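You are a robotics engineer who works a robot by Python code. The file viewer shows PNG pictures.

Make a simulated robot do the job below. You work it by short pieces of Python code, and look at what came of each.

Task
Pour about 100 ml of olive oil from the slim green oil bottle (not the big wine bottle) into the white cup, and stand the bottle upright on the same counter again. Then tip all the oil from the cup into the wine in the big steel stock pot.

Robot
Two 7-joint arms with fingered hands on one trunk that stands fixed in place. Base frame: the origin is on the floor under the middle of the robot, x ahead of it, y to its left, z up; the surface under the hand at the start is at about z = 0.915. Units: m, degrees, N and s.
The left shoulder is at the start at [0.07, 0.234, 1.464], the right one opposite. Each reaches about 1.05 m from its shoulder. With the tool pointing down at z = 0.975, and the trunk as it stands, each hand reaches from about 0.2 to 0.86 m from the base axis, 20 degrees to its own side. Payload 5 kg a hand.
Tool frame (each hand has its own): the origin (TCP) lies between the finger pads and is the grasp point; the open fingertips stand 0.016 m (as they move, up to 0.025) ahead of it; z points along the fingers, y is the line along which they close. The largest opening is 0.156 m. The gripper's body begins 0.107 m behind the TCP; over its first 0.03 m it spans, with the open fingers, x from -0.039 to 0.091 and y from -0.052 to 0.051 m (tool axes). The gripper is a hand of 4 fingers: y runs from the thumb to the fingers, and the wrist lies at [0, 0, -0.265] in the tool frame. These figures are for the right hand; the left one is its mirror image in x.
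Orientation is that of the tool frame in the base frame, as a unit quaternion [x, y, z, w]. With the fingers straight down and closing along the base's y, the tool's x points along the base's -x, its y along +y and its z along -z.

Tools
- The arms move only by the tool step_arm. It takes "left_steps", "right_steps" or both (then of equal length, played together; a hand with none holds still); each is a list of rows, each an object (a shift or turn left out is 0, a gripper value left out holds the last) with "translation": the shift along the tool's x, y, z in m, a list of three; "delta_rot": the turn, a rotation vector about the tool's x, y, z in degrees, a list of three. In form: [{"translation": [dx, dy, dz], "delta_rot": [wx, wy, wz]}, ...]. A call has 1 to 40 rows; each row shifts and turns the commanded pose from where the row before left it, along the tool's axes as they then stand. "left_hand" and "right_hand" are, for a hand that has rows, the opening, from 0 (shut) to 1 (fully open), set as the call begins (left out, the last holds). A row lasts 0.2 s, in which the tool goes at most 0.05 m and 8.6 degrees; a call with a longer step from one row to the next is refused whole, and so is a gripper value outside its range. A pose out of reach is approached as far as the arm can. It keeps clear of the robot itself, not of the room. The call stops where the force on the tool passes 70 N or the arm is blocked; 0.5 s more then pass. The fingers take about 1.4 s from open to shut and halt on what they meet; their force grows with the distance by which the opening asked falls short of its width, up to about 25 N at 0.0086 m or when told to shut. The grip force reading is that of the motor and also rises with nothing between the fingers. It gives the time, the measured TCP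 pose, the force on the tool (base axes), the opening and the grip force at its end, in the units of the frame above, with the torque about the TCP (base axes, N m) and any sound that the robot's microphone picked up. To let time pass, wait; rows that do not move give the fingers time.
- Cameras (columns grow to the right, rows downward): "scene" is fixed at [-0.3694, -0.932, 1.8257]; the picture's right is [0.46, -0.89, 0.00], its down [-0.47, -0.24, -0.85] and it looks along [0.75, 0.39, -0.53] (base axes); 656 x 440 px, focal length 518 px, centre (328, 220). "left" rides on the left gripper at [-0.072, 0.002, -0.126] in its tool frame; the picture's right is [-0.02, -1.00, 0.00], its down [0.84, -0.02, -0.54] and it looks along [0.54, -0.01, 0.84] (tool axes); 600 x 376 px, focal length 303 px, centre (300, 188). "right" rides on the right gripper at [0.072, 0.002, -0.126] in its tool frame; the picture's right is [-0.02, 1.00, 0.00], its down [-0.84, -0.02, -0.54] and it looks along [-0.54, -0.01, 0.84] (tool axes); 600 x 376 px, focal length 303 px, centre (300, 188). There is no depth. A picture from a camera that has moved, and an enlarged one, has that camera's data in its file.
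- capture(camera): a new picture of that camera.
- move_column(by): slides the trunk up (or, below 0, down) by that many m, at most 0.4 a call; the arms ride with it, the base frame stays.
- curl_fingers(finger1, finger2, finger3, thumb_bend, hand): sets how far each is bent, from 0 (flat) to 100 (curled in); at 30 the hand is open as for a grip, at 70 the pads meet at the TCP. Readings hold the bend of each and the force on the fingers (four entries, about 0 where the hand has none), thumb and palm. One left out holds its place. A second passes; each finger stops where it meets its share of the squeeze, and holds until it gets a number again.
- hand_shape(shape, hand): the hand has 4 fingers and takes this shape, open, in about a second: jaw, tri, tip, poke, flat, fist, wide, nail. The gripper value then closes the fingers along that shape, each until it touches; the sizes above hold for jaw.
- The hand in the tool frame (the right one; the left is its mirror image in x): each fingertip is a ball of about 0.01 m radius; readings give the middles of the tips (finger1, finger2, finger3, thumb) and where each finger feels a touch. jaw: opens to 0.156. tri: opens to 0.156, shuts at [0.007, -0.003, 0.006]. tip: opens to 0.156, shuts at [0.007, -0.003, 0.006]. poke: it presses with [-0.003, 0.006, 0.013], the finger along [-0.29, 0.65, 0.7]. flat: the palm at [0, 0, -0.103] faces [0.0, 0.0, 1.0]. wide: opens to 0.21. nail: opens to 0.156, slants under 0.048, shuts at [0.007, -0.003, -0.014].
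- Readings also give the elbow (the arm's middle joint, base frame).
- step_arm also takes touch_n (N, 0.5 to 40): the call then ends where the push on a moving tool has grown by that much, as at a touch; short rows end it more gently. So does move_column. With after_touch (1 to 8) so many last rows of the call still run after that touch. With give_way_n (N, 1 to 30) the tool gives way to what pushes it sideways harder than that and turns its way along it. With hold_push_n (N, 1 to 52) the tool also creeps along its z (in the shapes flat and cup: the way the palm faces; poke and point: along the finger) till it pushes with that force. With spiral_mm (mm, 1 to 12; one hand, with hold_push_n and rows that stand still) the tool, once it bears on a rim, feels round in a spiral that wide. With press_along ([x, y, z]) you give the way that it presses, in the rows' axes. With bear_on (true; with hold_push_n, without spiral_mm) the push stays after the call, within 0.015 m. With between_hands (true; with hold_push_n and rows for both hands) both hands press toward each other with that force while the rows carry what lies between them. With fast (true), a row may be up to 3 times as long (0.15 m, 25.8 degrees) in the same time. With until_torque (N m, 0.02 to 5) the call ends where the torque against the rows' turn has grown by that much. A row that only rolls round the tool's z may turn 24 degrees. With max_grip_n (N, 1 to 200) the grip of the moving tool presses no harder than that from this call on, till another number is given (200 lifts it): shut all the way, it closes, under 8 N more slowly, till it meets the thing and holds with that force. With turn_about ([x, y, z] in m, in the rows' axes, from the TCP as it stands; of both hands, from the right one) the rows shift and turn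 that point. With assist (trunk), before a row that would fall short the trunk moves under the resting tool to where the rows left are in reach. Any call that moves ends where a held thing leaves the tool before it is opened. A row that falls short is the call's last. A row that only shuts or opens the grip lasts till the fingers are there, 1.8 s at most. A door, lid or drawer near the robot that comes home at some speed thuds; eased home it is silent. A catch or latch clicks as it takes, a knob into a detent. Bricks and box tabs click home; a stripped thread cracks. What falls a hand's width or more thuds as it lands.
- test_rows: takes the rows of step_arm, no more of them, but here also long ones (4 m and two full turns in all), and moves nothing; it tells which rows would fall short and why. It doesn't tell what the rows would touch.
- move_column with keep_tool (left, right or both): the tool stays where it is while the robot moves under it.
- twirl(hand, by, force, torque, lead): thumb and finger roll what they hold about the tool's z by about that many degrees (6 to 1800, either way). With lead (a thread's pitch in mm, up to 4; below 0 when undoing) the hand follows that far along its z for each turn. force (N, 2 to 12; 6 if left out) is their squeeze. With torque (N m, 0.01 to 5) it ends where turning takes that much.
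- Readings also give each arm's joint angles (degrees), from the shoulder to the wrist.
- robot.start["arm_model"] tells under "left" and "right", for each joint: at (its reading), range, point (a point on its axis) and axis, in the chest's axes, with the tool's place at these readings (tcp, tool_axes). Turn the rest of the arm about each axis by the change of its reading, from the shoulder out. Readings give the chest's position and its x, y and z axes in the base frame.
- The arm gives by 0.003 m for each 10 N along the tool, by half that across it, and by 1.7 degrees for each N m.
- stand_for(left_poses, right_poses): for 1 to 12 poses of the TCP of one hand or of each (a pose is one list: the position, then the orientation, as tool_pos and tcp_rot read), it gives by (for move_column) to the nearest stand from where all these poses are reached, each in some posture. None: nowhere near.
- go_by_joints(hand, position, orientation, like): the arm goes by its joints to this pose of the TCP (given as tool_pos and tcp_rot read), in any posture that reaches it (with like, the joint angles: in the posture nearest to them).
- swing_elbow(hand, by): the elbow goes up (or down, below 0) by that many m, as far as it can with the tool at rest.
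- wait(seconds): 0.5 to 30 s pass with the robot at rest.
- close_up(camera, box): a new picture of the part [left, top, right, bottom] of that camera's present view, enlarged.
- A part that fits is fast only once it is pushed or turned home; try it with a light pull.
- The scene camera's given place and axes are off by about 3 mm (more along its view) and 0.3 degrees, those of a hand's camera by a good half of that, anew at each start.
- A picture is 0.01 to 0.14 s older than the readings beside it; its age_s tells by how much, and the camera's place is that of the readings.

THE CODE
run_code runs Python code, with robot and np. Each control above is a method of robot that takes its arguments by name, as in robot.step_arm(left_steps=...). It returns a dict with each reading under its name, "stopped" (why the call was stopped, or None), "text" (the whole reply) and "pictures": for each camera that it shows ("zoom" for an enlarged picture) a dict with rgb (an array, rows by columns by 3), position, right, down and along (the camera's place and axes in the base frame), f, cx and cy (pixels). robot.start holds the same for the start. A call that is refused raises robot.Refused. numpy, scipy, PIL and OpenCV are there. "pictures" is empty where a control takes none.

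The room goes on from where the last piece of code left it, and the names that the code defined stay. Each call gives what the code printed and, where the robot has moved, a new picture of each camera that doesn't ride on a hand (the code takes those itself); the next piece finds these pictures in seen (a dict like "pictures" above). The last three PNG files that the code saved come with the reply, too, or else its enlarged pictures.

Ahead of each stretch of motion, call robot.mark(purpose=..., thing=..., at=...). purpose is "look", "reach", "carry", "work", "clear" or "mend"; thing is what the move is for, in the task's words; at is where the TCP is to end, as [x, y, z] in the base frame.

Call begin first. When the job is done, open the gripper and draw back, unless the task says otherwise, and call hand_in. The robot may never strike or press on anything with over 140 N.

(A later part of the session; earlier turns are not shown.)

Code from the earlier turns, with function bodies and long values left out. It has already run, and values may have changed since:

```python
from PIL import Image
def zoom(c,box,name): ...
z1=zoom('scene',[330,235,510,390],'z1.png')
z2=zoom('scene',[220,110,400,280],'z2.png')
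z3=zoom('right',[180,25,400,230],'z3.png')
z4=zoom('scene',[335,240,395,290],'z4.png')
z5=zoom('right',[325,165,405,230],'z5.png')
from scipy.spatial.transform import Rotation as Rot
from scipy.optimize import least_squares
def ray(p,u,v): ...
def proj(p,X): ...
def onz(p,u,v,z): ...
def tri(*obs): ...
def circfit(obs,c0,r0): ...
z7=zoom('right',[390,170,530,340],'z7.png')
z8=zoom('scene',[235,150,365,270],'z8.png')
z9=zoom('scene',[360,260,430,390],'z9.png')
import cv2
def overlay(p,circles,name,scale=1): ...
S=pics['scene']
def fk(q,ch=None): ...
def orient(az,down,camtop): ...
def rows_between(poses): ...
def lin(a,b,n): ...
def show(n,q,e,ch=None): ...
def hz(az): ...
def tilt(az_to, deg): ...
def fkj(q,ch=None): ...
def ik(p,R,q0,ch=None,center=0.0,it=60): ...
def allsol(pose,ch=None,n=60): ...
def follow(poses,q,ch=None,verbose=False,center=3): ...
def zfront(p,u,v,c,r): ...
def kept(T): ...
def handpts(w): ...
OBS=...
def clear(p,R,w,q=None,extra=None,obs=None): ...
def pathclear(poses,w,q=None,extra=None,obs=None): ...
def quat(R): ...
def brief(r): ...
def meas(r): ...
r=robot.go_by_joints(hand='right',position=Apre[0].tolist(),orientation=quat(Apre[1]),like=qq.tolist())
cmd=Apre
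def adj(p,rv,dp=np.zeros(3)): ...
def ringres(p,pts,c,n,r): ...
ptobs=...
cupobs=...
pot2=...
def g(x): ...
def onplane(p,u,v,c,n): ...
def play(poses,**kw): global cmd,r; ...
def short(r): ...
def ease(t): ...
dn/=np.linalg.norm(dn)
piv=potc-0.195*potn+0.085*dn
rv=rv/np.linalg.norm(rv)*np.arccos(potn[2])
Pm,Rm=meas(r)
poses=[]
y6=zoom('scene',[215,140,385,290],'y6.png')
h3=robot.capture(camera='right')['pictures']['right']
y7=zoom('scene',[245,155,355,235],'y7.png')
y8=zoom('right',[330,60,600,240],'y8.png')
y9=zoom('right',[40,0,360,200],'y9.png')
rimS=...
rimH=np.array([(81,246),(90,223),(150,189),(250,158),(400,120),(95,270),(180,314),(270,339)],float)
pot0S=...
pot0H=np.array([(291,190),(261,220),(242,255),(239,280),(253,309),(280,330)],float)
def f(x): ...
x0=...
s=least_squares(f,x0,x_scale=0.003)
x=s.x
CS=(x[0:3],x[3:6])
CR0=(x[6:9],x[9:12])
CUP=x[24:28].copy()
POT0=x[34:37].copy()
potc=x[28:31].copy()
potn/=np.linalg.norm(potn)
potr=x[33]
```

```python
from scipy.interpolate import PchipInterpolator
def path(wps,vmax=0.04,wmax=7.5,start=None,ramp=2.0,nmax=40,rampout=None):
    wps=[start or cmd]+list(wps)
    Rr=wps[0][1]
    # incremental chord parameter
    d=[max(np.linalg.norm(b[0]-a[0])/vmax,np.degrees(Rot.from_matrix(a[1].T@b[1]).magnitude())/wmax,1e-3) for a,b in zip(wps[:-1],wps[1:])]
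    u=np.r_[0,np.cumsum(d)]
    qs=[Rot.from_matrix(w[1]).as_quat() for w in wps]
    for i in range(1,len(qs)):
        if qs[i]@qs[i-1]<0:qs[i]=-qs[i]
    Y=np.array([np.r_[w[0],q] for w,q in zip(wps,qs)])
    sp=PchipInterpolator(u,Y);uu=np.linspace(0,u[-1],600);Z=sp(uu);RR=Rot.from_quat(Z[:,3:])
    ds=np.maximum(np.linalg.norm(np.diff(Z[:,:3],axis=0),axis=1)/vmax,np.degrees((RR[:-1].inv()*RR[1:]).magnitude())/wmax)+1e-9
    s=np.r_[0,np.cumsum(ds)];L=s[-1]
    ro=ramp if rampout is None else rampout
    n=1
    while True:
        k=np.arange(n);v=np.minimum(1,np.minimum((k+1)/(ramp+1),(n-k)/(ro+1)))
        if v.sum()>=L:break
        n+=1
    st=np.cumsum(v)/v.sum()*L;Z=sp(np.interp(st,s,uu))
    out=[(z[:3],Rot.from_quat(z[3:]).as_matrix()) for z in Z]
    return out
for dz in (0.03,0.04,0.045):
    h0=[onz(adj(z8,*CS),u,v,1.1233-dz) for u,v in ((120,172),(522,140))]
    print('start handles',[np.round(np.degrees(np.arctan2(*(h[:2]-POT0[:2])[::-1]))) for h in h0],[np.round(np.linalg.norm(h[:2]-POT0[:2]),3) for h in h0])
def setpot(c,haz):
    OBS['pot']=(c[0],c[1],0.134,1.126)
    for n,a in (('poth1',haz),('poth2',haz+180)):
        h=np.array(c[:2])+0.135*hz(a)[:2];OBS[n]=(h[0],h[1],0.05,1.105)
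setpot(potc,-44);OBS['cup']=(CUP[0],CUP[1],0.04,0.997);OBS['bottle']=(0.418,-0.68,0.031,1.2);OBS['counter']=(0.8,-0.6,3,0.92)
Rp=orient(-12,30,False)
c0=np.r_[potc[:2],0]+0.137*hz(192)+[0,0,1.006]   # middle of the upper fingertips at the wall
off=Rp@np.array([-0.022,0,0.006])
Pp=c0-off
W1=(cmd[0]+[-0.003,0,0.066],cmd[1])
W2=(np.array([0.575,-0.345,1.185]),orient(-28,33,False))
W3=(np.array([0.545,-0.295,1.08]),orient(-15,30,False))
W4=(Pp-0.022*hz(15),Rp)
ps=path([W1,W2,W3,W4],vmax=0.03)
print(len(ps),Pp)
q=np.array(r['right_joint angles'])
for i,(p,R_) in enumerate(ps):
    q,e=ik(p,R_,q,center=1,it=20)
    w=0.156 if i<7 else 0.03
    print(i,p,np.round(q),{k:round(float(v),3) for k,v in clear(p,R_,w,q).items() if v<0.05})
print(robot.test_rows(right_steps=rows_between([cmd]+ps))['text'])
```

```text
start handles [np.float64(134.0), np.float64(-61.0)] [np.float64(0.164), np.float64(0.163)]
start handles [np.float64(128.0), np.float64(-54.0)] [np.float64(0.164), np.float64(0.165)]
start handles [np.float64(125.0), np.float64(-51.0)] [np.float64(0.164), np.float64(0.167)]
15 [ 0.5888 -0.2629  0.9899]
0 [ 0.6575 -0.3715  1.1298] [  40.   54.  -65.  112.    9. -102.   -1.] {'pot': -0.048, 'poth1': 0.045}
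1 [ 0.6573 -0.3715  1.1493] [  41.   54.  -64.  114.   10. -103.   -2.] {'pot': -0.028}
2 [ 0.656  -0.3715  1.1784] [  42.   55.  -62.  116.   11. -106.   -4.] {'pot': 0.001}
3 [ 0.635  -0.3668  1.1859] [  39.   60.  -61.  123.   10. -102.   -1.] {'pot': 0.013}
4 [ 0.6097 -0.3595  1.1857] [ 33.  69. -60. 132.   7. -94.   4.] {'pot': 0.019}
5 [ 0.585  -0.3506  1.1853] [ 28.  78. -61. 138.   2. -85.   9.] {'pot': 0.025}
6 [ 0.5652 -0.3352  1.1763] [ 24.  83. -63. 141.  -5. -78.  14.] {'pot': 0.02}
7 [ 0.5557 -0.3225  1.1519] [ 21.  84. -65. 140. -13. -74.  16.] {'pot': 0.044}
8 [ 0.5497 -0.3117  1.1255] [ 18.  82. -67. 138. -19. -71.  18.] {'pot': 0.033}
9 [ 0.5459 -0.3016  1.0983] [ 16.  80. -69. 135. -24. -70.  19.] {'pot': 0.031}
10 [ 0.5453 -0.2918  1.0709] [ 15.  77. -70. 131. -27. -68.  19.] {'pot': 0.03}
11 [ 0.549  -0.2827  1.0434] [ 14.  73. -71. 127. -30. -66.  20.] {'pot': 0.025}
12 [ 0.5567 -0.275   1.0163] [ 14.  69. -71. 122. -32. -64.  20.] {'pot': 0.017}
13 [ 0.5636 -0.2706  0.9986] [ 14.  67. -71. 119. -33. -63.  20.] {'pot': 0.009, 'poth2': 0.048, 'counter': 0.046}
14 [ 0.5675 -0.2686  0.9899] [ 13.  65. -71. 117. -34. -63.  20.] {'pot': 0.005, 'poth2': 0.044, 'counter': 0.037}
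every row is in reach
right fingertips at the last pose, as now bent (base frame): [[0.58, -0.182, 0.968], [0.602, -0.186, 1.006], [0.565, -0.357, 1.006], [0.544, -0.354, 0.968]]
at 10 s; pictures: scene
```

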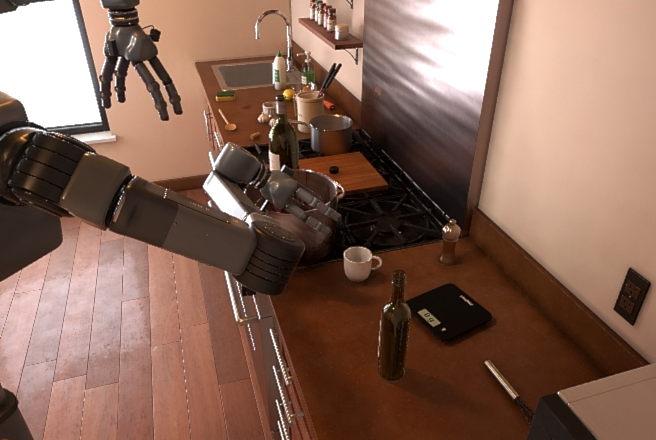

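```python
W1=(cmd[0]+[-0.003,0,0.078],cmd[1])
robot.mark(purpose='mend',thing='stock pot',at=W4[0].tolist())
short(play(path([W1],vmax=0.025,ramp=1)))
assert max(r['right_finger forces'])<1 and np.linalg.norm(r['right_wrist_force'])<2.5
W2=(np.array([0.585,-0.35,1.19]),orient(-30,33,False))
W3=(np.array([0.545,-0.295,1.08]),orient(-16,30,False))
W4=(Pp-0.028*hz(15),Rp)
ps=path([W2,W3,W4],vmax=0.025)
print(robot.test_rows(right_steps=rows_between([cmd]+ps))['text'])
short(play(ps,right_hand=0.2))
y6=zoom('scene',[215,140,385,290],'y6.png')
overlay(adj(y6,*CS),[(*POT0,potr),(*potc,potr)],'y6.png')
h3=robot.capture(camera='right')['pictures']['right'];Image.fromarray(h3['rgb']).save('h3.png')
```

```text
None t 11.5 pos [0.6549, -0.3707, 1.1984] F [-0.1, -0.4, -0.4] M [0.05, -0.02, 0.03] w 0.1553 ff [0.1, 0.0, 0.0, 0.0, 0.1, 0.0] touch None q [44.6, 55.5, -61.8, 117.6, 13.5, -107.0, -4.4] []
every row is in reach
right fingertips at the last pose, as now bent (base frame): [[0.574, -0.184, 0.968], [0.596, -0.187, 1.006], [0.56, -0.359, 1.006], [0.538, -0.355, 0.968]]
None t 14.9 pos [0.5627, -0.2714, 0.9876] F [-0.3, -0.2, 0.5] M [-0.02, 0.0, 0.0] w 0.031 ff [0.0, 0.0, 0.0, 0.0, 0.0, 0.1] touch None q [17.6, 66.7, -76.2, 117.6, -33.7, -63.7, 22.2] []
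y6.png (440, 656, 3) {'position': array([-0.3694, -0.932 ,  1.8257]), 'right': array([ 0.4594, -0.8882,  0.    ]), 'down': array([-0.4696, -0.2429, -0.8488]), 'along': array([ 0.7539,  0.39  , -0.5287]), 'f': 1519.5, 'cx': 410.1, 'cy': 234.7, 'age_s': 0.109}
at 15 s; pictures: scene, y6.png, h3.png
```

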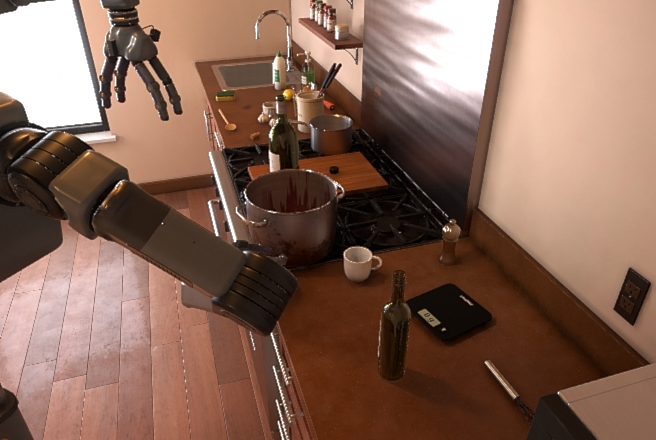

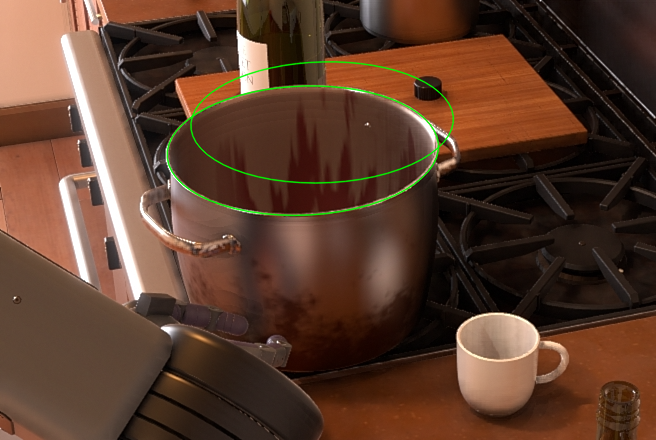

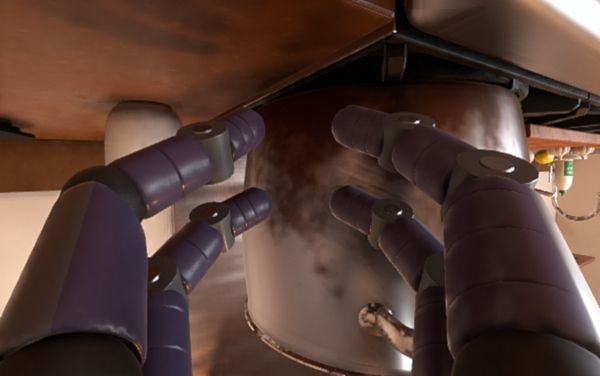

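```python
robot.mark(purpose='mend',thing='stock pot',at=(Pp+[0.062,0.035,0]).tolist())
ps=[(cmd[0]+hz(12)*0.005*k,cmd[1]) for k in range(1,11)]
short(play(ps,touch_n=3))
Pt=meas(r)[0].copy()
if r['stopped']:
    ps=[(cmd[0]+hz(28)*0.005*k,cmd[1]) for k in range(1,8)]
    short(play(ps,touch_n=24))
y6=zoom('scene',[215,140,385,290],'y6.png')
overlay(adj(y6,*CS),[(*POT0,potr)],'y6.png')
```

```text
stopped in row 5 (right hand): the force on the tool changed by as much as was asked; the commanded pose now lies on the row's line, as far along as the tool got t 16.4 pos [0.5764, -0.2677, 0.9887] F [-0.5, 0.3, -0.3] M [0.02, -0.04, 0.02] w 0.0317 ff [0.0, 0.6, 0.1, 0.0, 0.1, 0.0] touch [None, [-0.0291, 0.0238, 0.0168], None, None] q [18.4, 65.4, -75.5, 116.4, -32.4, -63.0, 20.9] []
None t 18.3 pos [0.6037, -0.2512, 0.9882] F [-4.7, -0.8, -0.7] M [0.02, -0.07, 0.07] w 0.0317 ff [0.0, 5.5, 0.0, 0.1, 0.0, 0.0] touch [None, [-0.0281, 0.0278, 0.0179], None, None] q [20.6, 60.7, -74.5, 113.0, -29.7, -62.8, 17.3] []
y6.png (440, 656, 3) {'position': array([-0.3694, -0.932 ,  1.8257]), 'right': array([ 0.4594, -0.8882,  0.    ]), 'down': array([-0.4696, -0.2429, -0.8488]), 'along': array([ 0.7539,  0.39  , -0.5287]), 'f': 1519.5, 'cx': 410.1, 'cy': 234.7, 'age_s': 0.13}
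at 18 s; pictures: scene, y6.png
```

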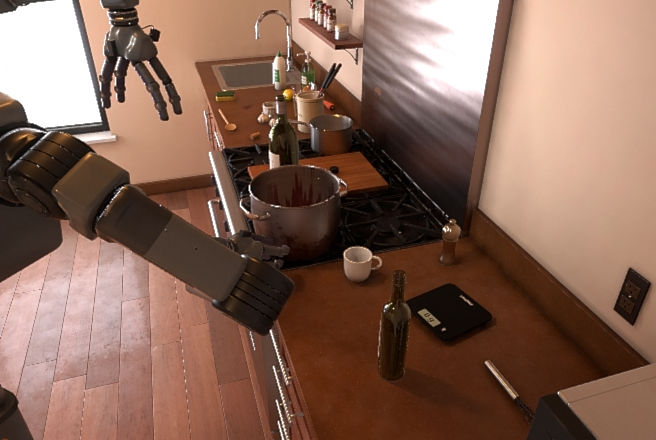

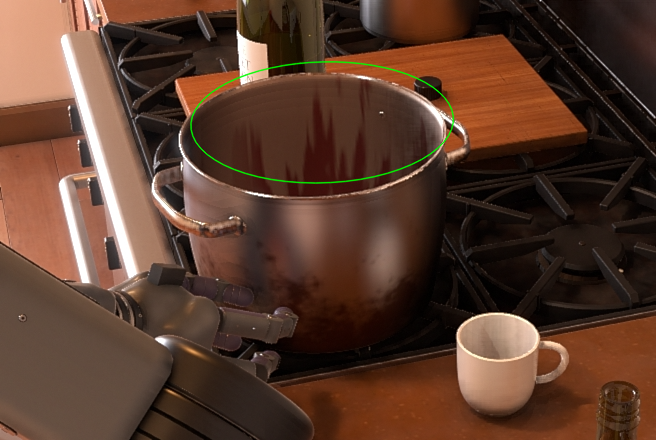

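```python
def potfit(p,pts):
    s=least_squares(lambda x:ringres(adj(p,*CS),np.array(pts,float),np.r_[x,1.123],[0,0,1],potr),[0.77,-0.23],x_scale=0.01);return s.x
pc=potfit(y6,[(179,138),(312,73),(447,130),(312,197),(220,90),(400,86),(400,183),(220,181)])
rem=POT0[:2]-pc;print(pc,rem)
h=onz(adj(y6,*CS),153,192,1.083);print(np.degrees(np.arctan2(*(h[:2]-pc)[::-1])))
d=np.r_[rem,0]+np.array([0,0.012,0])
n=int(np.ceil(np.linalg.norm(d)/0.005))
short(play([(cmd[0]+d*k/n,cmd[1]) for k in range(1,n+1)],touch_n=20))
y6=zoom('scene',[215,140,385,290],'y6.png')
overlay(adj(y6,*CS),[(*POT0,potr)],'y6.png')
y1=zoom('scene',[220,110,400,280],'y1.png')
```

```text
[ 0.7696 -0.2317] [0.0274 0.0064]
135.96689293820853
None t 20.1 pos [0.6327, -0.2326, 0.988] F [-5.6, 0.2, 0.3] M [0.0, -0.04, 0.1] w 0.0312 ff [0.1, 6.0, 0.1, 0.0, 0.1, 0.0] touch [None, [-0.0275, 0.024, 0.0179], None, None] q [22.9, 55.8, -73.9, 109.5, -27.5, -62.9, 14.1] []
y6.png (440, 656, 3) {'position': array([-0.3694, -0.932 ,  1.8257]), 'right': array([ 0.4594, -0.8882,  0.    ]), 'down': array([-0.4696, -0.2429, -0.8488]), 'along': array([ 0.7539,  0.39  , -0.5287]), 'f': 1519.5, 'cx': 410.1, 'cy': 234.7, 'age_s': 0.127}
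y1.png (440, 656, 3) {'position': array([-0.3694, -0.932 ,  1.8257]), 'right': array([ 0.4594, -0.8882,  0.    ]), 'down': array([-0.4696, -0.2429, -0.8488]), 'along': array([ 0.7539,  0.39  , -0.5287]), 'f': 1340.7, 'cx': 374.6, 'cy': 284.7, 'age_s': 0.127}
at 20 s; pictures: scene, y6.png, y1.png
```

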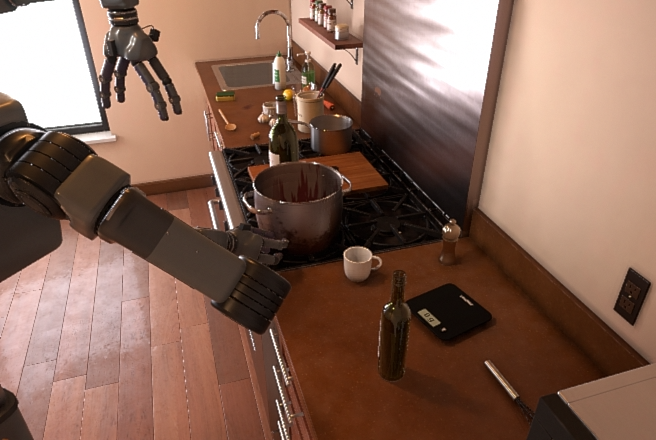

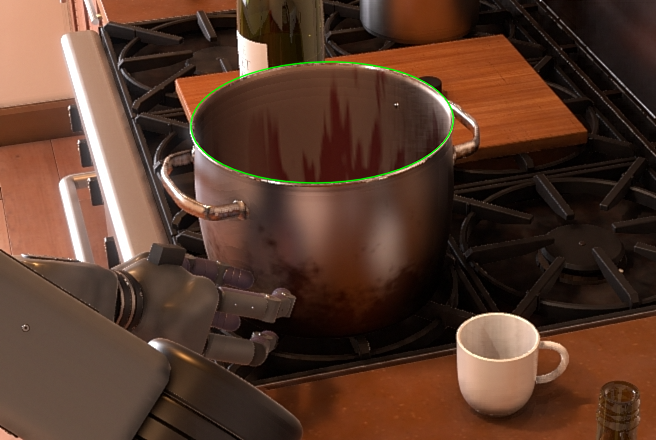

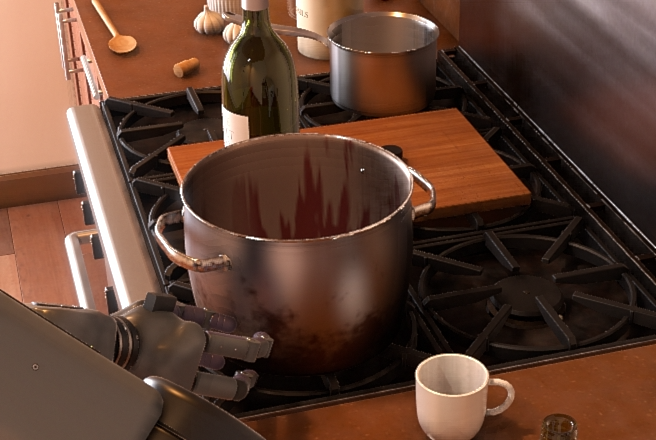

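```python
setpot(POT0,-47)
hd,_=tri((adj(z4,*CS),478,195),(adj(z5,*CR0),140,255));print('handle',hd,np.degrees(np.arctan2(*(hd[:2]-CUP[:2])[::-1])))
cs=[]
for a,b in [((414,137),(240,349)),((533,234),(124,295)),((397,297),(176,196)),((288,189),(298,258))]:
    cs.append((onz(adj(z1,*CS),*a,0.938)+onz(adj(z3,*CR0),*b,0.938))/2)
print(np.array(cs),np.mean(cs,0))
prof_c=[(0.9953,0.0389),(0.96,0.0385),(0.945,0.037),(0.93,0.033),(0.919,0.022)]
overlay(adj(z4,*CS),[(CUP[0],CUP[1],z,r_) for z,r_ in prof_c],'o1.png')
big=dict(h3);big['rgb']=cv2.resize(h3['rgb'][70:200,60:240],None,fx=4,fy=4,interpolation=cv2.INTER_CUBIC);big['f']=h3['f']*4;big['cx']=(300-60)*4;big['cy']=(188-70)*4
overlay(big,[(CUP[0],CUP[1],z,r_) for z,r_ in prof_c],'o2.png')
bc=[(0.4178,-0.6797,z,r_) for z,r_ in ((0.92,0.030),(1.10,0.030),(1.1978,0.0135))]
overlay(adj(z9,*CS),bc,'o3.png')
```

```text
handle [ 0.7301 -0.5278  0.9696] -62.386657945895664
[[ 0.7672 -0.7137  0.938 ]
 [ 0.6818 -0.8456  0.938 ]
 [ 0.5539 -0.7616  0.938 ]
 [ 0.6376 -0.6327  0.938 ]] [ 0.6601 -0.7384  0.938 ]
at 20 s; pictures: o1.png, o2.png, o3.png
```

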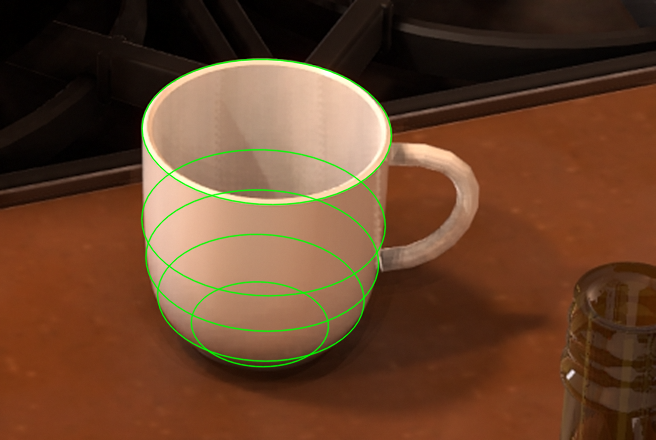

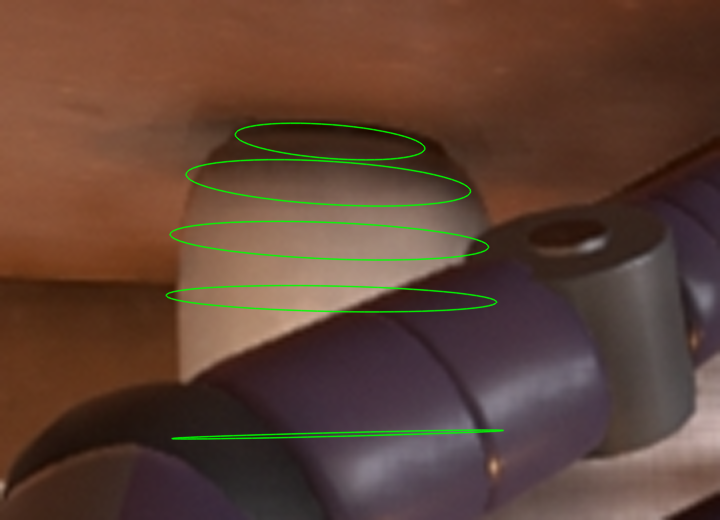

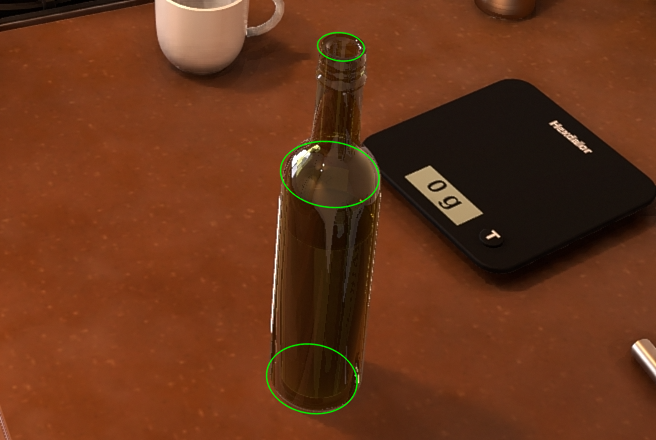

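```python
print(r['right_fingertips'])
CUPXY=np.array([0.700,-0.468,0])
Rg=orient(-42,35,False)
TIPZ=0.014
G=(CUPXY+[0,0,0.961]+0.003*hz(-42)-TIPZ*Rg[:,2],Rg)
Gpre=(G[0]-0.072*hz(-42)+[0,0,0.035],Rg)
W1=(cmd[0]+[-0.04,-0.012,0.01],orient(-16,30,False))
W2=(np.array([0.585,-0.335,1.015]),orient(-33,33,False))
ps=path([W1,W2,Gpre],vmax=0.03)
q=np.array(r['right_joint angles'])
for i,(p,R_) in enumerate(ps+lin(Gpre,G,3)):
    q,e=ik(p,R_,q,center=1,it=20)
    print(i,p,np.round(q),{k:round(float(v),3) for k,v in clear(p,R_,min(0.108,0.031+0.02*i),q).items() if v<0.04})
t=robot.test_rows(right_steps=rows_between([cmd]+ps+[G]))['text'];print(t)
assert t.startswith('every')
robot.mark(purpose='reach',thing='white cup',at=G[0].tolist())
short(play(ps,right_hand=0.69));print(r['right_fingertips'])
h4=robot.capture(camera='right')['pictures']['right']
overlay(h4,[(CUPXY[0],CUPXY[1],z,r_) for z,r_ in prof_c],'h4.png')
```

```text
[[0.0225, 0.0246, 0.0058], [-0.0218, 0.0251, 0.007], [-0.0217, -0.0252, 0.0058], [0.022, -0.0252, 0.0062]]
0 [ 0.625  -0.2338  0.9907] [ 22.  56. -73. 110. -28. -64.  14.] {'pot': 0.006, 'poth2': 0.037, 'counter': 0.038}
1 [ 0.6062 -0.238   0.9947] [ 20.  57. -73. 113. -29. -67.  15.] {'pot': 0.022}
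2 [ 0.5907 -0.2589  1.0035] [ 18.  59. -72. 116. -27. -72.  17.] {'pot': 0.031}
3 [ 0.5871 -0.2876  1.0098] [ 17.  60. -69. 117. -24. -76.  17.] {'pot': 0.027}
4 [ 0.5854 -0.3169  1.014 ] [ 17.  61. -67. 118. -20. -78.  18.] {'pot': 0.026}
5 [ 0.5863 -0.3464  1.0149] [ 16.  62. -65. 117. -17. -80.  19.] {'pot': 0.033}
6 [ 0.5989 -0.373   1.0131] [ 17.  62. -63. 115. -13. -80.  19.] {'pot': 0.036}
7 [ 0.6182 -0.395   1.0095] [ 18.  61. -61. 111. -11. -78.  18.] {'pot': 0.036}
8 [ 0.6327 -0.408   1.0061] [ 19.  60. -60. 108.  -9. -77.  18.] {'pot': 0.035}
9 [ 0.6402 -0.4142  1.004 ] [ 20.  59. -60. 107.  -9. -77.  17.] {'pot': 0.034}
10 [ 0.658  -0.4302  0.9924] [ 21.  58. -60. 102.  -9. -73.  16.] {'pot': 0.034, 'counter': 0.04, 'cup': 0.024}
11 [ 0.6759 -0.4463  0.9807] [ 22.  56. -59.  97.  -8. -70.  16.] {'pot': 0.035, 'counter': 0.028, 'cup': 0.014}
12 [ 0.6937 -0.4623  0.969 ] [ 23.  55. -59.  92.  -8. -67.  15.] {'pot': 0.039, 'counter': 0.017, 'cup': 0.013}
every row is in reach
right fingertips at the last pose, as now bent (base frame): [[0.704, -0.438, 0.948], [0.723, -0.455, 0.983], [0.689, -0.492, 0.984], [0.67, -0.475, 0.948]]
None t 22.5 pos [0.6412, -0.4133, 1.0024] F [-0.2, -0.1, 0.1] M [0.0, 0.03, 0.01] w 0.1072 ff [0.1, 0.0, 0.0, 0.0, 0.0, 0.0] touch None q [23.2, 60.5, -64.1, 107.1, -7.4, -76.7, 19.0] []
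[[0.0212, 0.063, 0.0076], [-0.0219, 0.0629, 0.0067], [-0.0218, -0.0626, 0.0071], [0.0226, -0.0625, 0.0063]]
at 22 s; pictures: scene, h4.png
```

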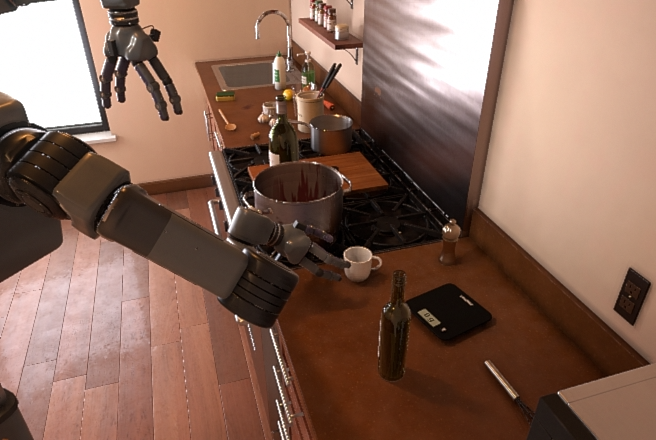

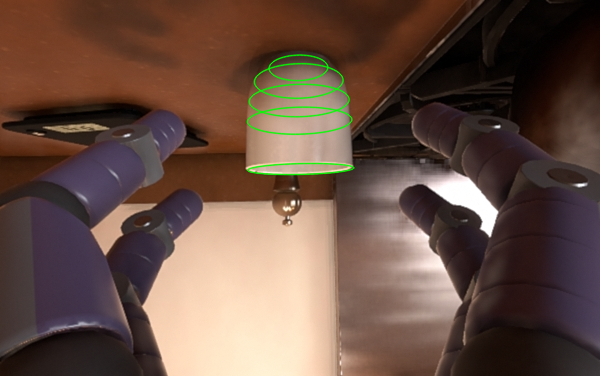

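```python
TIPZ=0.007
G=(CUPXY+[0,0,0.962]+0.002*hz(-42)-TIPZ*Rg[:,2],Rg)
short(play(path([G],vmax=0.025,ramp=1.5)))
r=robot.step_arm(right_steps=[{}],right_hand=0.0,max_grip_n=12);short(r)
print(r['right_fingertips'],r['right_gripper_force'])
h4=robot.capture(camera='right')['pictures']['right']
overlay(h4,[(CUPXY[0],CUPXY[1],z,r_) for z,r_ in prof_c],'h4.png')
y1=zoom('scene',[310,220,400,300],'y1.png')
```

```text
None t 24.0 pos [0.6968, -0.4652, 0.9646] F [-1.6, 0.3, 0.0] M [0.01, 0.0, -0.01] w 0.1072 ff [0.1, 0.0, 0.0, 0.0, 0.0, 0.0] touch None q [26.4, 55.5, -63.6, 91.6, -6.9, -66.0, 16.9] []
None t 26.3 pos [0.6965, -0.465, 0.9649] F [-0.1, -0.7, 1.2] M [0.06, 0.04, 0.02] w 0.0649 ff [10.1, 9.3, 9.1, 0.0, 9.9, 0.1] touch [[0.0212, 0.0345, 0.0077], [-0.0211, 0.0335, 0.0032], [-0.0195, -0.0375, 0.0025], [0.0214, -0.0363, 0.0083]] q [26.4, 55.6, -63.6, 91.7, -6.8, -66.0, 16.9] []
[[0.0217, 0.0416, 0.006], [-0.0213, 0.0402, 0.006], [-0.0223, -0.0428, 0.0053], [0.0222, -0.0427, 0.0062]] 11.9
y1.png (440, 656, 3) {'position': array([-0.3694, -0.932 ,  1.8257]), 'right': array([ 0.4594, -0.8882,  0.    ]), 'down': array([-0.4696, -0.2429, -0.8488]), 'along': array([ 0.7539,  0.39  , -0.5287]), 'f': 2849.0, 'cx': 179.5, 'cy': 0.0, 'age_s': 0.122}
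at 26 s; pictures: scene, h4.png, y1.png
```

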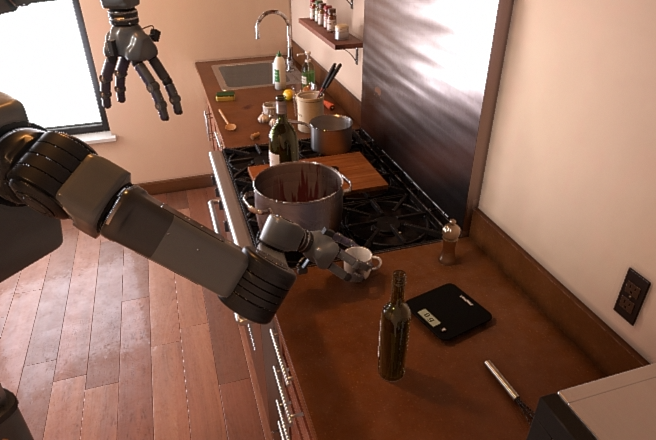

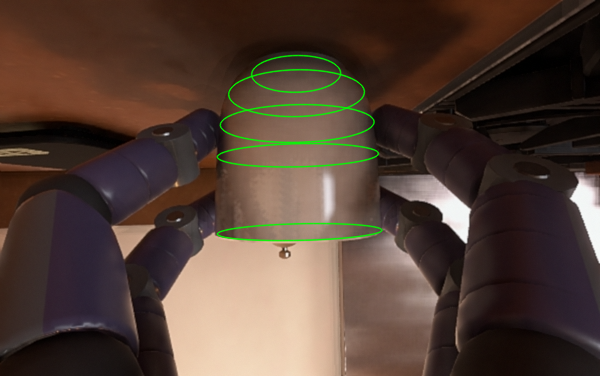

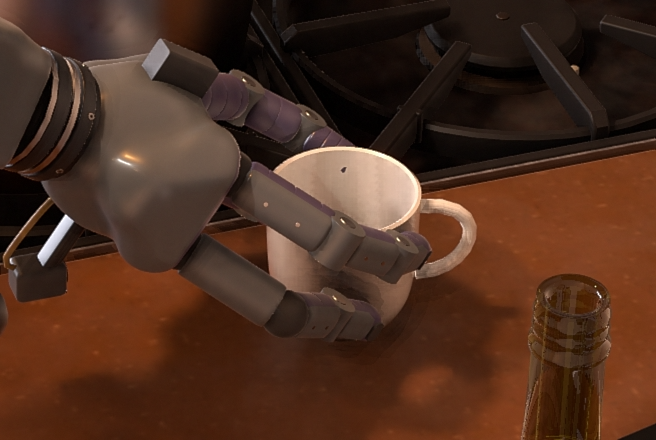

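```python
SC=np.array([0.666,-0.743,0])
Rs=orient(-52,35,False)
cup_in_tool=G[1].T@(CUPXY+[0,0,0.962]-G[0])
Bs=(SC+[0,0,0.962+0.02]-Rs@cup_in_tool,Rs)
W1=(G[0]+[-0.002,-0.008,0.05],G[1])
W2=((G[0]+Bs[0])/2+[0,0,0.065],orient(-47,35,False))
W3=(Bs[0]+[0.001,0.008,0.04],Rs)
W4=(Bs[0]+[0,0,0.01],Rs)
ps=path([W1,W2,W3,W4],vmax=0.032)
ob={k:v for k,v in OBS.items() if k!='cup'}
print(pathclear(ps,0.07,np.array(r['right_joint angles']),obs=ob),clear(*Bs,0.11,obs=ob))
t=robot.test_rows(right_steps=rows_between([cmd]+ps))['text'];print(t);assert t.startswith('every')
robot.mark(purpose='carry',thing='white cup',at=Bs[0].tolist())
short(play(ps))
short(play([(cmd[0]-[0,0,0.002*k],cmd[1]) for k in range(1,10)],touch_n=2))
y1=zoom('scene',[390,245,510,350],'y1.png')
h4=robot.capture(camera='right')['pictures']['right'];Image.fromarray(h4['rgb']).save('h4.png')
```

```text
{'pot': np.float64(0.042), 'poth1': np.float64(0.13), 'poth2': np.float64(0.144), 'bottle': np.float64(0.02), 'mill': np.float64(0.137), 'counter': np.float64(0.024)} {'pot': np.float64(0.24139906344496553), 'poth1': np.float64(0.3260190462000523), 'poth2': np.float64(0.3669843013787488), 'bottle': np.float64(0.066726413415442), 'mill': np.float64(0.13338127926759813), 'counter': np.float64(0.03355223146199317)}
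every row is in reach
right fingertips at the last pose, as now bent (base frame): [[0.69, -0.708, 0.974], [0.705, -0.729, 1.01], [0.639, -0.78, 1.01], [0.624, -0.76, 0.974]]
None t 29.4 pos [0.6638, -0.7398, 0.9939] F [0.2, 0.1, -1.7] M [0.04, 0.03, -0.01] w 0.0647 ff [10.5, 9.4, 9.5, 0.1, 10.2, 0.1] touch [[0.0214, 0.0344, 0.0074], [-0.0213, 0.0326, 0.0035], [-0.0206, -0.0367, 0.0033], [0.0206, -0.0363, 0.0076]] q [24.5, 70.3, -58.3, 78.1, 5.0, -47.0, 16.5] []
stopped in row 9 (right hand): the force on the tool changed by as much as was asked; the commanded pose now lies on the row's line, as far along as the tool got t 31.6 pos [0.6633, -0.7388, 0.9832] F [0.4, 0.8, -1.1] M [0.06, -0.01, -0.04] w 0.0647 ff [10.9, 9.8, 9.7, 0.0, 10.6, 0.0] touch [[0.0212, 0.0344, 0.0071], [-0.0208, 0.0328, 0.0041], [-0.0197, -0.0375, 0.0029], [0.0215, -0.0371, 0.0082]] q [24.1, 69.0, -58.3, 76.5, 4.0, -46.3, 17.2] []
y1.png (440, 656, 3) {'position': array([-0.3694, -0.932 ,  1.8257]), 'right': array([ 0.4594, -0.8882,  0.    ]), 'down': array([-0.4696, -0.2429, -0.8488]), 'along': array([ 0.7539,  0.39  , -0.5287]), 'f': 2170.7, 'cx': -183.2, 'cy': -104.8, 'age_s': 0.113}
at 32 s; pictures: scene, y1.png, h4.png
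```

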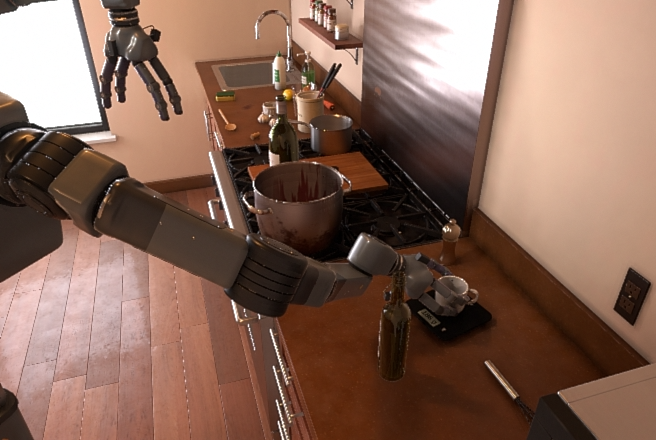

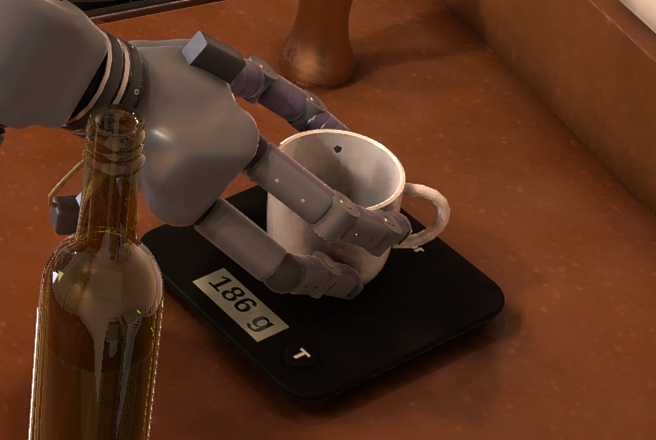

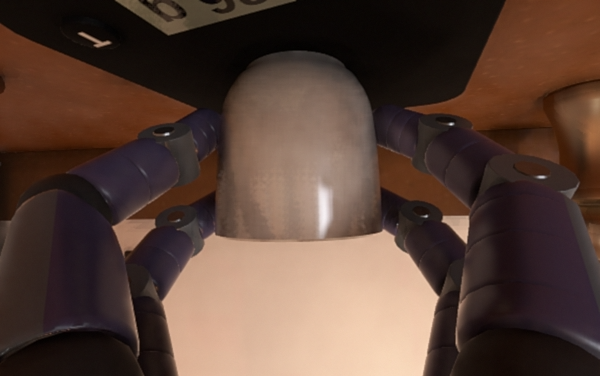

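```python
Bs_done=cmd
BOT=np.array([0.4182,-0.6803,0])
OBS['cup']=(SC[0],SC[1],0.04,1.016)
azb=-58
Rb=orient(azb,10,False)
GB=(BOT+[0,0,1.04]+0.002*hz(azb)-TIPZ*Rb[:,2],Rb)
GBpre=(GB[0]-0.075*hz(azb)+[0,0,0.01],Rb)
W1=(cmd[0]-0.07*hz(-52)+[0,0,0.04],cmd[1])
W2=(np.array([0.53,-0.595,1.06]),orient(-58,24,False))
W3=(np.array([0.42,-0.572,1.058]),orient(-60,14,False))
ps=path([W1,W2,W3,GBpre],vmax=0.035)
q=np.array(r['right_joint angles'])
for i,(p,R_) in enumerate(ps+lin(GBpre,GB,3)):
    q,e=ik(p,R_,q,center=1,it=20)
    print(i,p,np.round(q),{k:round(float(v),3) for k,v in clear(p,R_,0.108,q).items() if v<0.06})
t=robot.test_rows(right_steps=rows_between([cmd]+ps+[GB]))['text'];print(t)
```

```text
0 [ 0.6581 -0.7315  0.9893] [ 23.  70. -58.  79.   4. -47.  18.] {'bottle': 0.024, 'counter': 0.037, 'cup': 0.012}
1 [ 0.6473 -0.7168  1.001 ] [ 22.  73. -58.  84.   4. -50.  19.] {'bottle': 0.034, 'counter': 0.049, 'cup': 0.013}
2 [ 0.6296 -0.6946  1.0167] [ 20.  77. -57.  92.   5. -54.  22.] {'bottle': 0.052, 'cup': 0.028}
3 [ 0.6103 -0.6718  1.0294] [ 18.  81. -57.  99.   4. -57.  25.] {'cup': 0.052}
4 [ 0.5913 -0.6481  1.0409] [ 16.  83. -58. 105.   2. -63.  29.] {'bottle': 0.055}
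5 [ 0.571  -0.6249  1.0511] [ 14.  84. -59. 109.  -2. -70.  33.] {'bottle': 0.049}
6 [ 0.5472 -0.6042  1.0584] [ 13.  84. -60. 113.  -6. -77.  37.] {'bottle': 0.042}
7 [ 0.5178 -0.5907  1.06  ] [ 10.  84. -62. 116. -10. -84.  42.] {'bottle': 0.027}
8 [ 0.4866 -0.5818  1.0596] [  8.  85. -63. 118. -14. -89.  45.] {'bottle': 0.016}
9 [ 0.4548 -0.5753  1.0591] [  5.  85. -66. 120. -17. -93.  49.] {'bottle': 0.021}
10 [ 0.4225 -0.572   1.0581] [  2.  86. -68. 121. -21. -97.  53.] {'bottle': 0.038}
11 [ 0.395  -0.5866  1.0552] [ -0.  89. -70. 121. -24. -98.  58.] {'bottle': 0.047}
12 [ 0.3819 -0.6036  1.0526] [ -2.  91. -71. 120. -26. -97.  62.] {'bottle': 0.05}
13 [ 0.3759 -0.6125  1.0512] [ -2.  91. -72. 119. -27. -97.  63.] {'bottle': 0.053, 'counter': 0.06}
14 [ 0.3891 -0.6337  1.0479] [ -1.  92. -71. 116. -26. -93.  64.] {'bottle': 0.036, 'counter': 0.057}
15 [ 0.4024 -0.6549  1.0445] [ -1.  92. -71. 113. -25. -90.  64.] {'bottle': 0.025, 'counter': 0.053}
16 [ 0.4156 -0.6761  1.0412] [  0.  91. -70. 110. -25. -87.  64.] {'bottle': 0.022, 'counter': 0.05}
every row is in reach
right fingertips at the last pose, as now bent (base frame): [[0.45, -0.656, 1.017], [0.453, -0.663, 1.061], [0.384, -0.707, 1.061], [0.379, -0.701, 1.017]]
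at 32 s; pictures: scene
```

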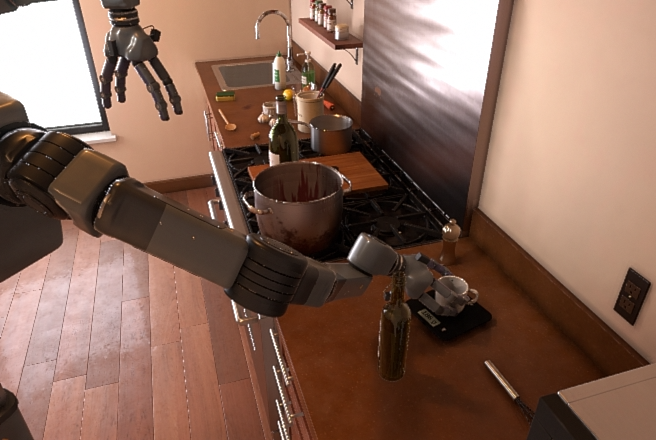

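```python
W2=(np.array([0.535,-0.575,1.06]),orient(-58,24,False))
W3=(np.array([0.425,-0.555,1.058]),orient(-60,14,False))
robot.mark(purpose='clear',thing='white cup',at=W1[0].tolist())
r=robot.step_arm(right_steps=[{}],right_hand=0.69);short(r)
ps=path([W1,W2,W3,GBpre],vmax=0.035)
print(pathclear(ps,0.108,np.array(r['right_joint angles'])))
robot.mark(purpose='reach',thing='slim green oil bottle',at=GB[0].tolist())
short(play(ps))
h5=robot.capture(camera='right')['pictures']['right']
overlay(h5,[(BOT[0],BOT[1],z,r_) for z,r_ in ((0.92,0.03),(1.0,0.030),(1.06,0.030),(1.10,0.030),(1.1978,0.0135))],'h5.png')
y1=zoom('scene',[400,265,500,345],'y1.png')
overlay(adj(y1,*CS),[(SC[0],SC[1],1.0153,0.0389)],'y1o.png')
```

```text
None t 33.2 pos [0.6624, -0.7392, 0.9841] F [1.2, 0.3, 0.1] M [0.0, 0.0, -0.03] w 0.1038 ff [0.1, 0.1, 0.1, 0.0, 0.0, 0.0] touch None q [24.1, 68.9, -58.3, 76.3, 3.7, -46.3, 17.3] []
{'pot': np.float64(0.209), 'poth1': np.float64(0.296), 'poth2': np.float64(0.275), 'bottle': np.float64(0.024), 'mill': np.float64(0.138), 'counter': np.float64(0.037), 'cup': np.float64(0.013)}
None t 36.5 pos [0.3753, -0.6131, 1.0495] F [-0.4, -0.4, 0.0] M [0.01, 0.01, 0.0] w 0.1036 ff [0.0, 0.0, 0.0, 0.0, 0.0, 0.1] touch None q [-3.2, 91.5, -71.2, 118.9, -26.9, -96.8, 63.5] []
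y1.png (440, 656, 3) {'position': array([-0.3694, -0.932 ,  1.8257]), 'right': array([ 0.4594, -0.8882,  0.    ]), 'down': array([-0.4696, -0.2429, -0.8488]), 'along': array([ 0.7539,  0.39  , -0.5287]), 'f': 2849.0, 'cx': -343.0, 'cy': -247.5, 'age_s': 0.121}
at 36 s; pictures: scene, h5.png, y1.png, y1o.png
```

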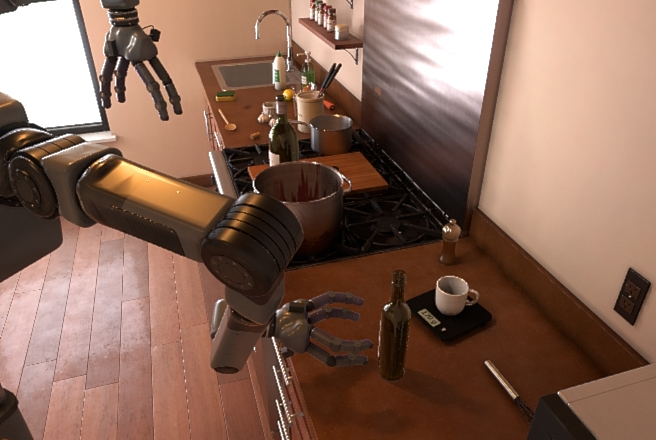

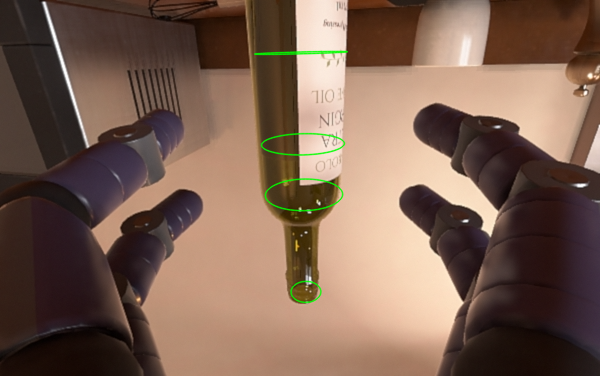

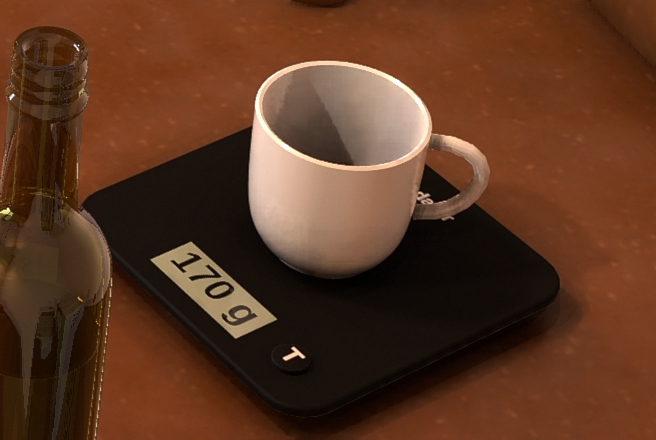

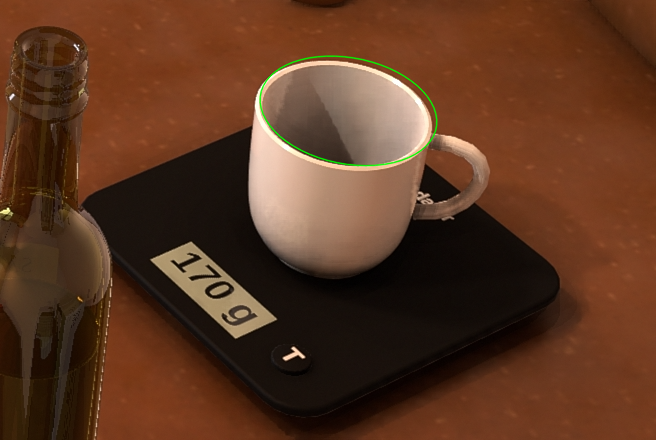

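```python
from PIL import ImageFont, ImageDraw
import PIL,time,glob
print(PIL.__version__)
corn=np.array([(191,241),(276,320),(237,338),(151,261)],float)
DISP=np.array([onz(y1,u,v,0.939) for u,v in corn]);print(np.linalg.norm(DISP[1]-DISP[0]),np.linalg.norm(DISP[2]-DISP[1]))
BOX=[405,275,487,330]
def rect(p,W=200,H=80):
    M=cv2.getPerspectiveTransform(proj(p,DISP).astype(np.float32),np.float32([(0,0),(W,0),(W,H),(0,H)]))
    return cv2.warpPerspective(p['rgb'],M,(W,H),flags=cv2.INTER_CUBIC)
t0=time.time();zz=robot.close_up(camera='scene',box=[405,272,489,334]);print(time.time()-t0,zz.keys());zz=zz['pictures']['zoom']
ims=[rect(zz),rect(y1),rect(z9)]
fonts=glob.glob('/usr/share/fonts/**/*.ttf',recursive=True);print(fonts[:30])
def rend(txt,font,sw=0):
    im=Image.new('L',(200,80),200);ImageDraw.Draw(im).text((100,40),txt,font=font,fill=20,anchor='mm',stroke_width=sw);return np.array(im)
ims.append(np.repeat(rend('170 g',ImageFont.load_default(62))[...,None],3,2))
ims.append(np.repeat(rend('0 g',ImageFont.load_default(62))[...,None],3,2))
Image.fromarray(cv2.resize(np.vstack(ims),None,fx=2,fy=2)).save('d.png')
cupS=least_squares(lambda x:ringres(adj(y1,*CS),np.array([(256,100),(330,61),(432,124),(352,171),(280,72),(400,82),(280,144),(412,158)],float),np.r_[x,1.015],[0,0,1],0.0389),SC[:2],x_scale=0.01).x;print(cupS)
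h6=zoom('right',[230,160,380,320],'h6.png')
```

```text
12.3.0
0.06006157140537246 0.022482603514494853
1.139049768447876 dict_keys(['stopped', 'text', '7.10 times; it has an f, cx and cy of its own', 'pictures'])
[]
[ 0.6616 -0.7425]
h6.png (376, 600, 3) {'position': array([ 0.3039, -0.4962,  1.0037]), 'right': array([0.8504, 0.5257, 0.0233]), 'down': array([-0.2245,  0.3224,  0.9196]), 'along': array([ 0.476 , -0.7872,  0.3921]), 'f': 712.5, 'cx': 288.2, 'cy': 65.8, 'age_s': 0.1}
at 36 s; pictures: d.png, h6.png
```

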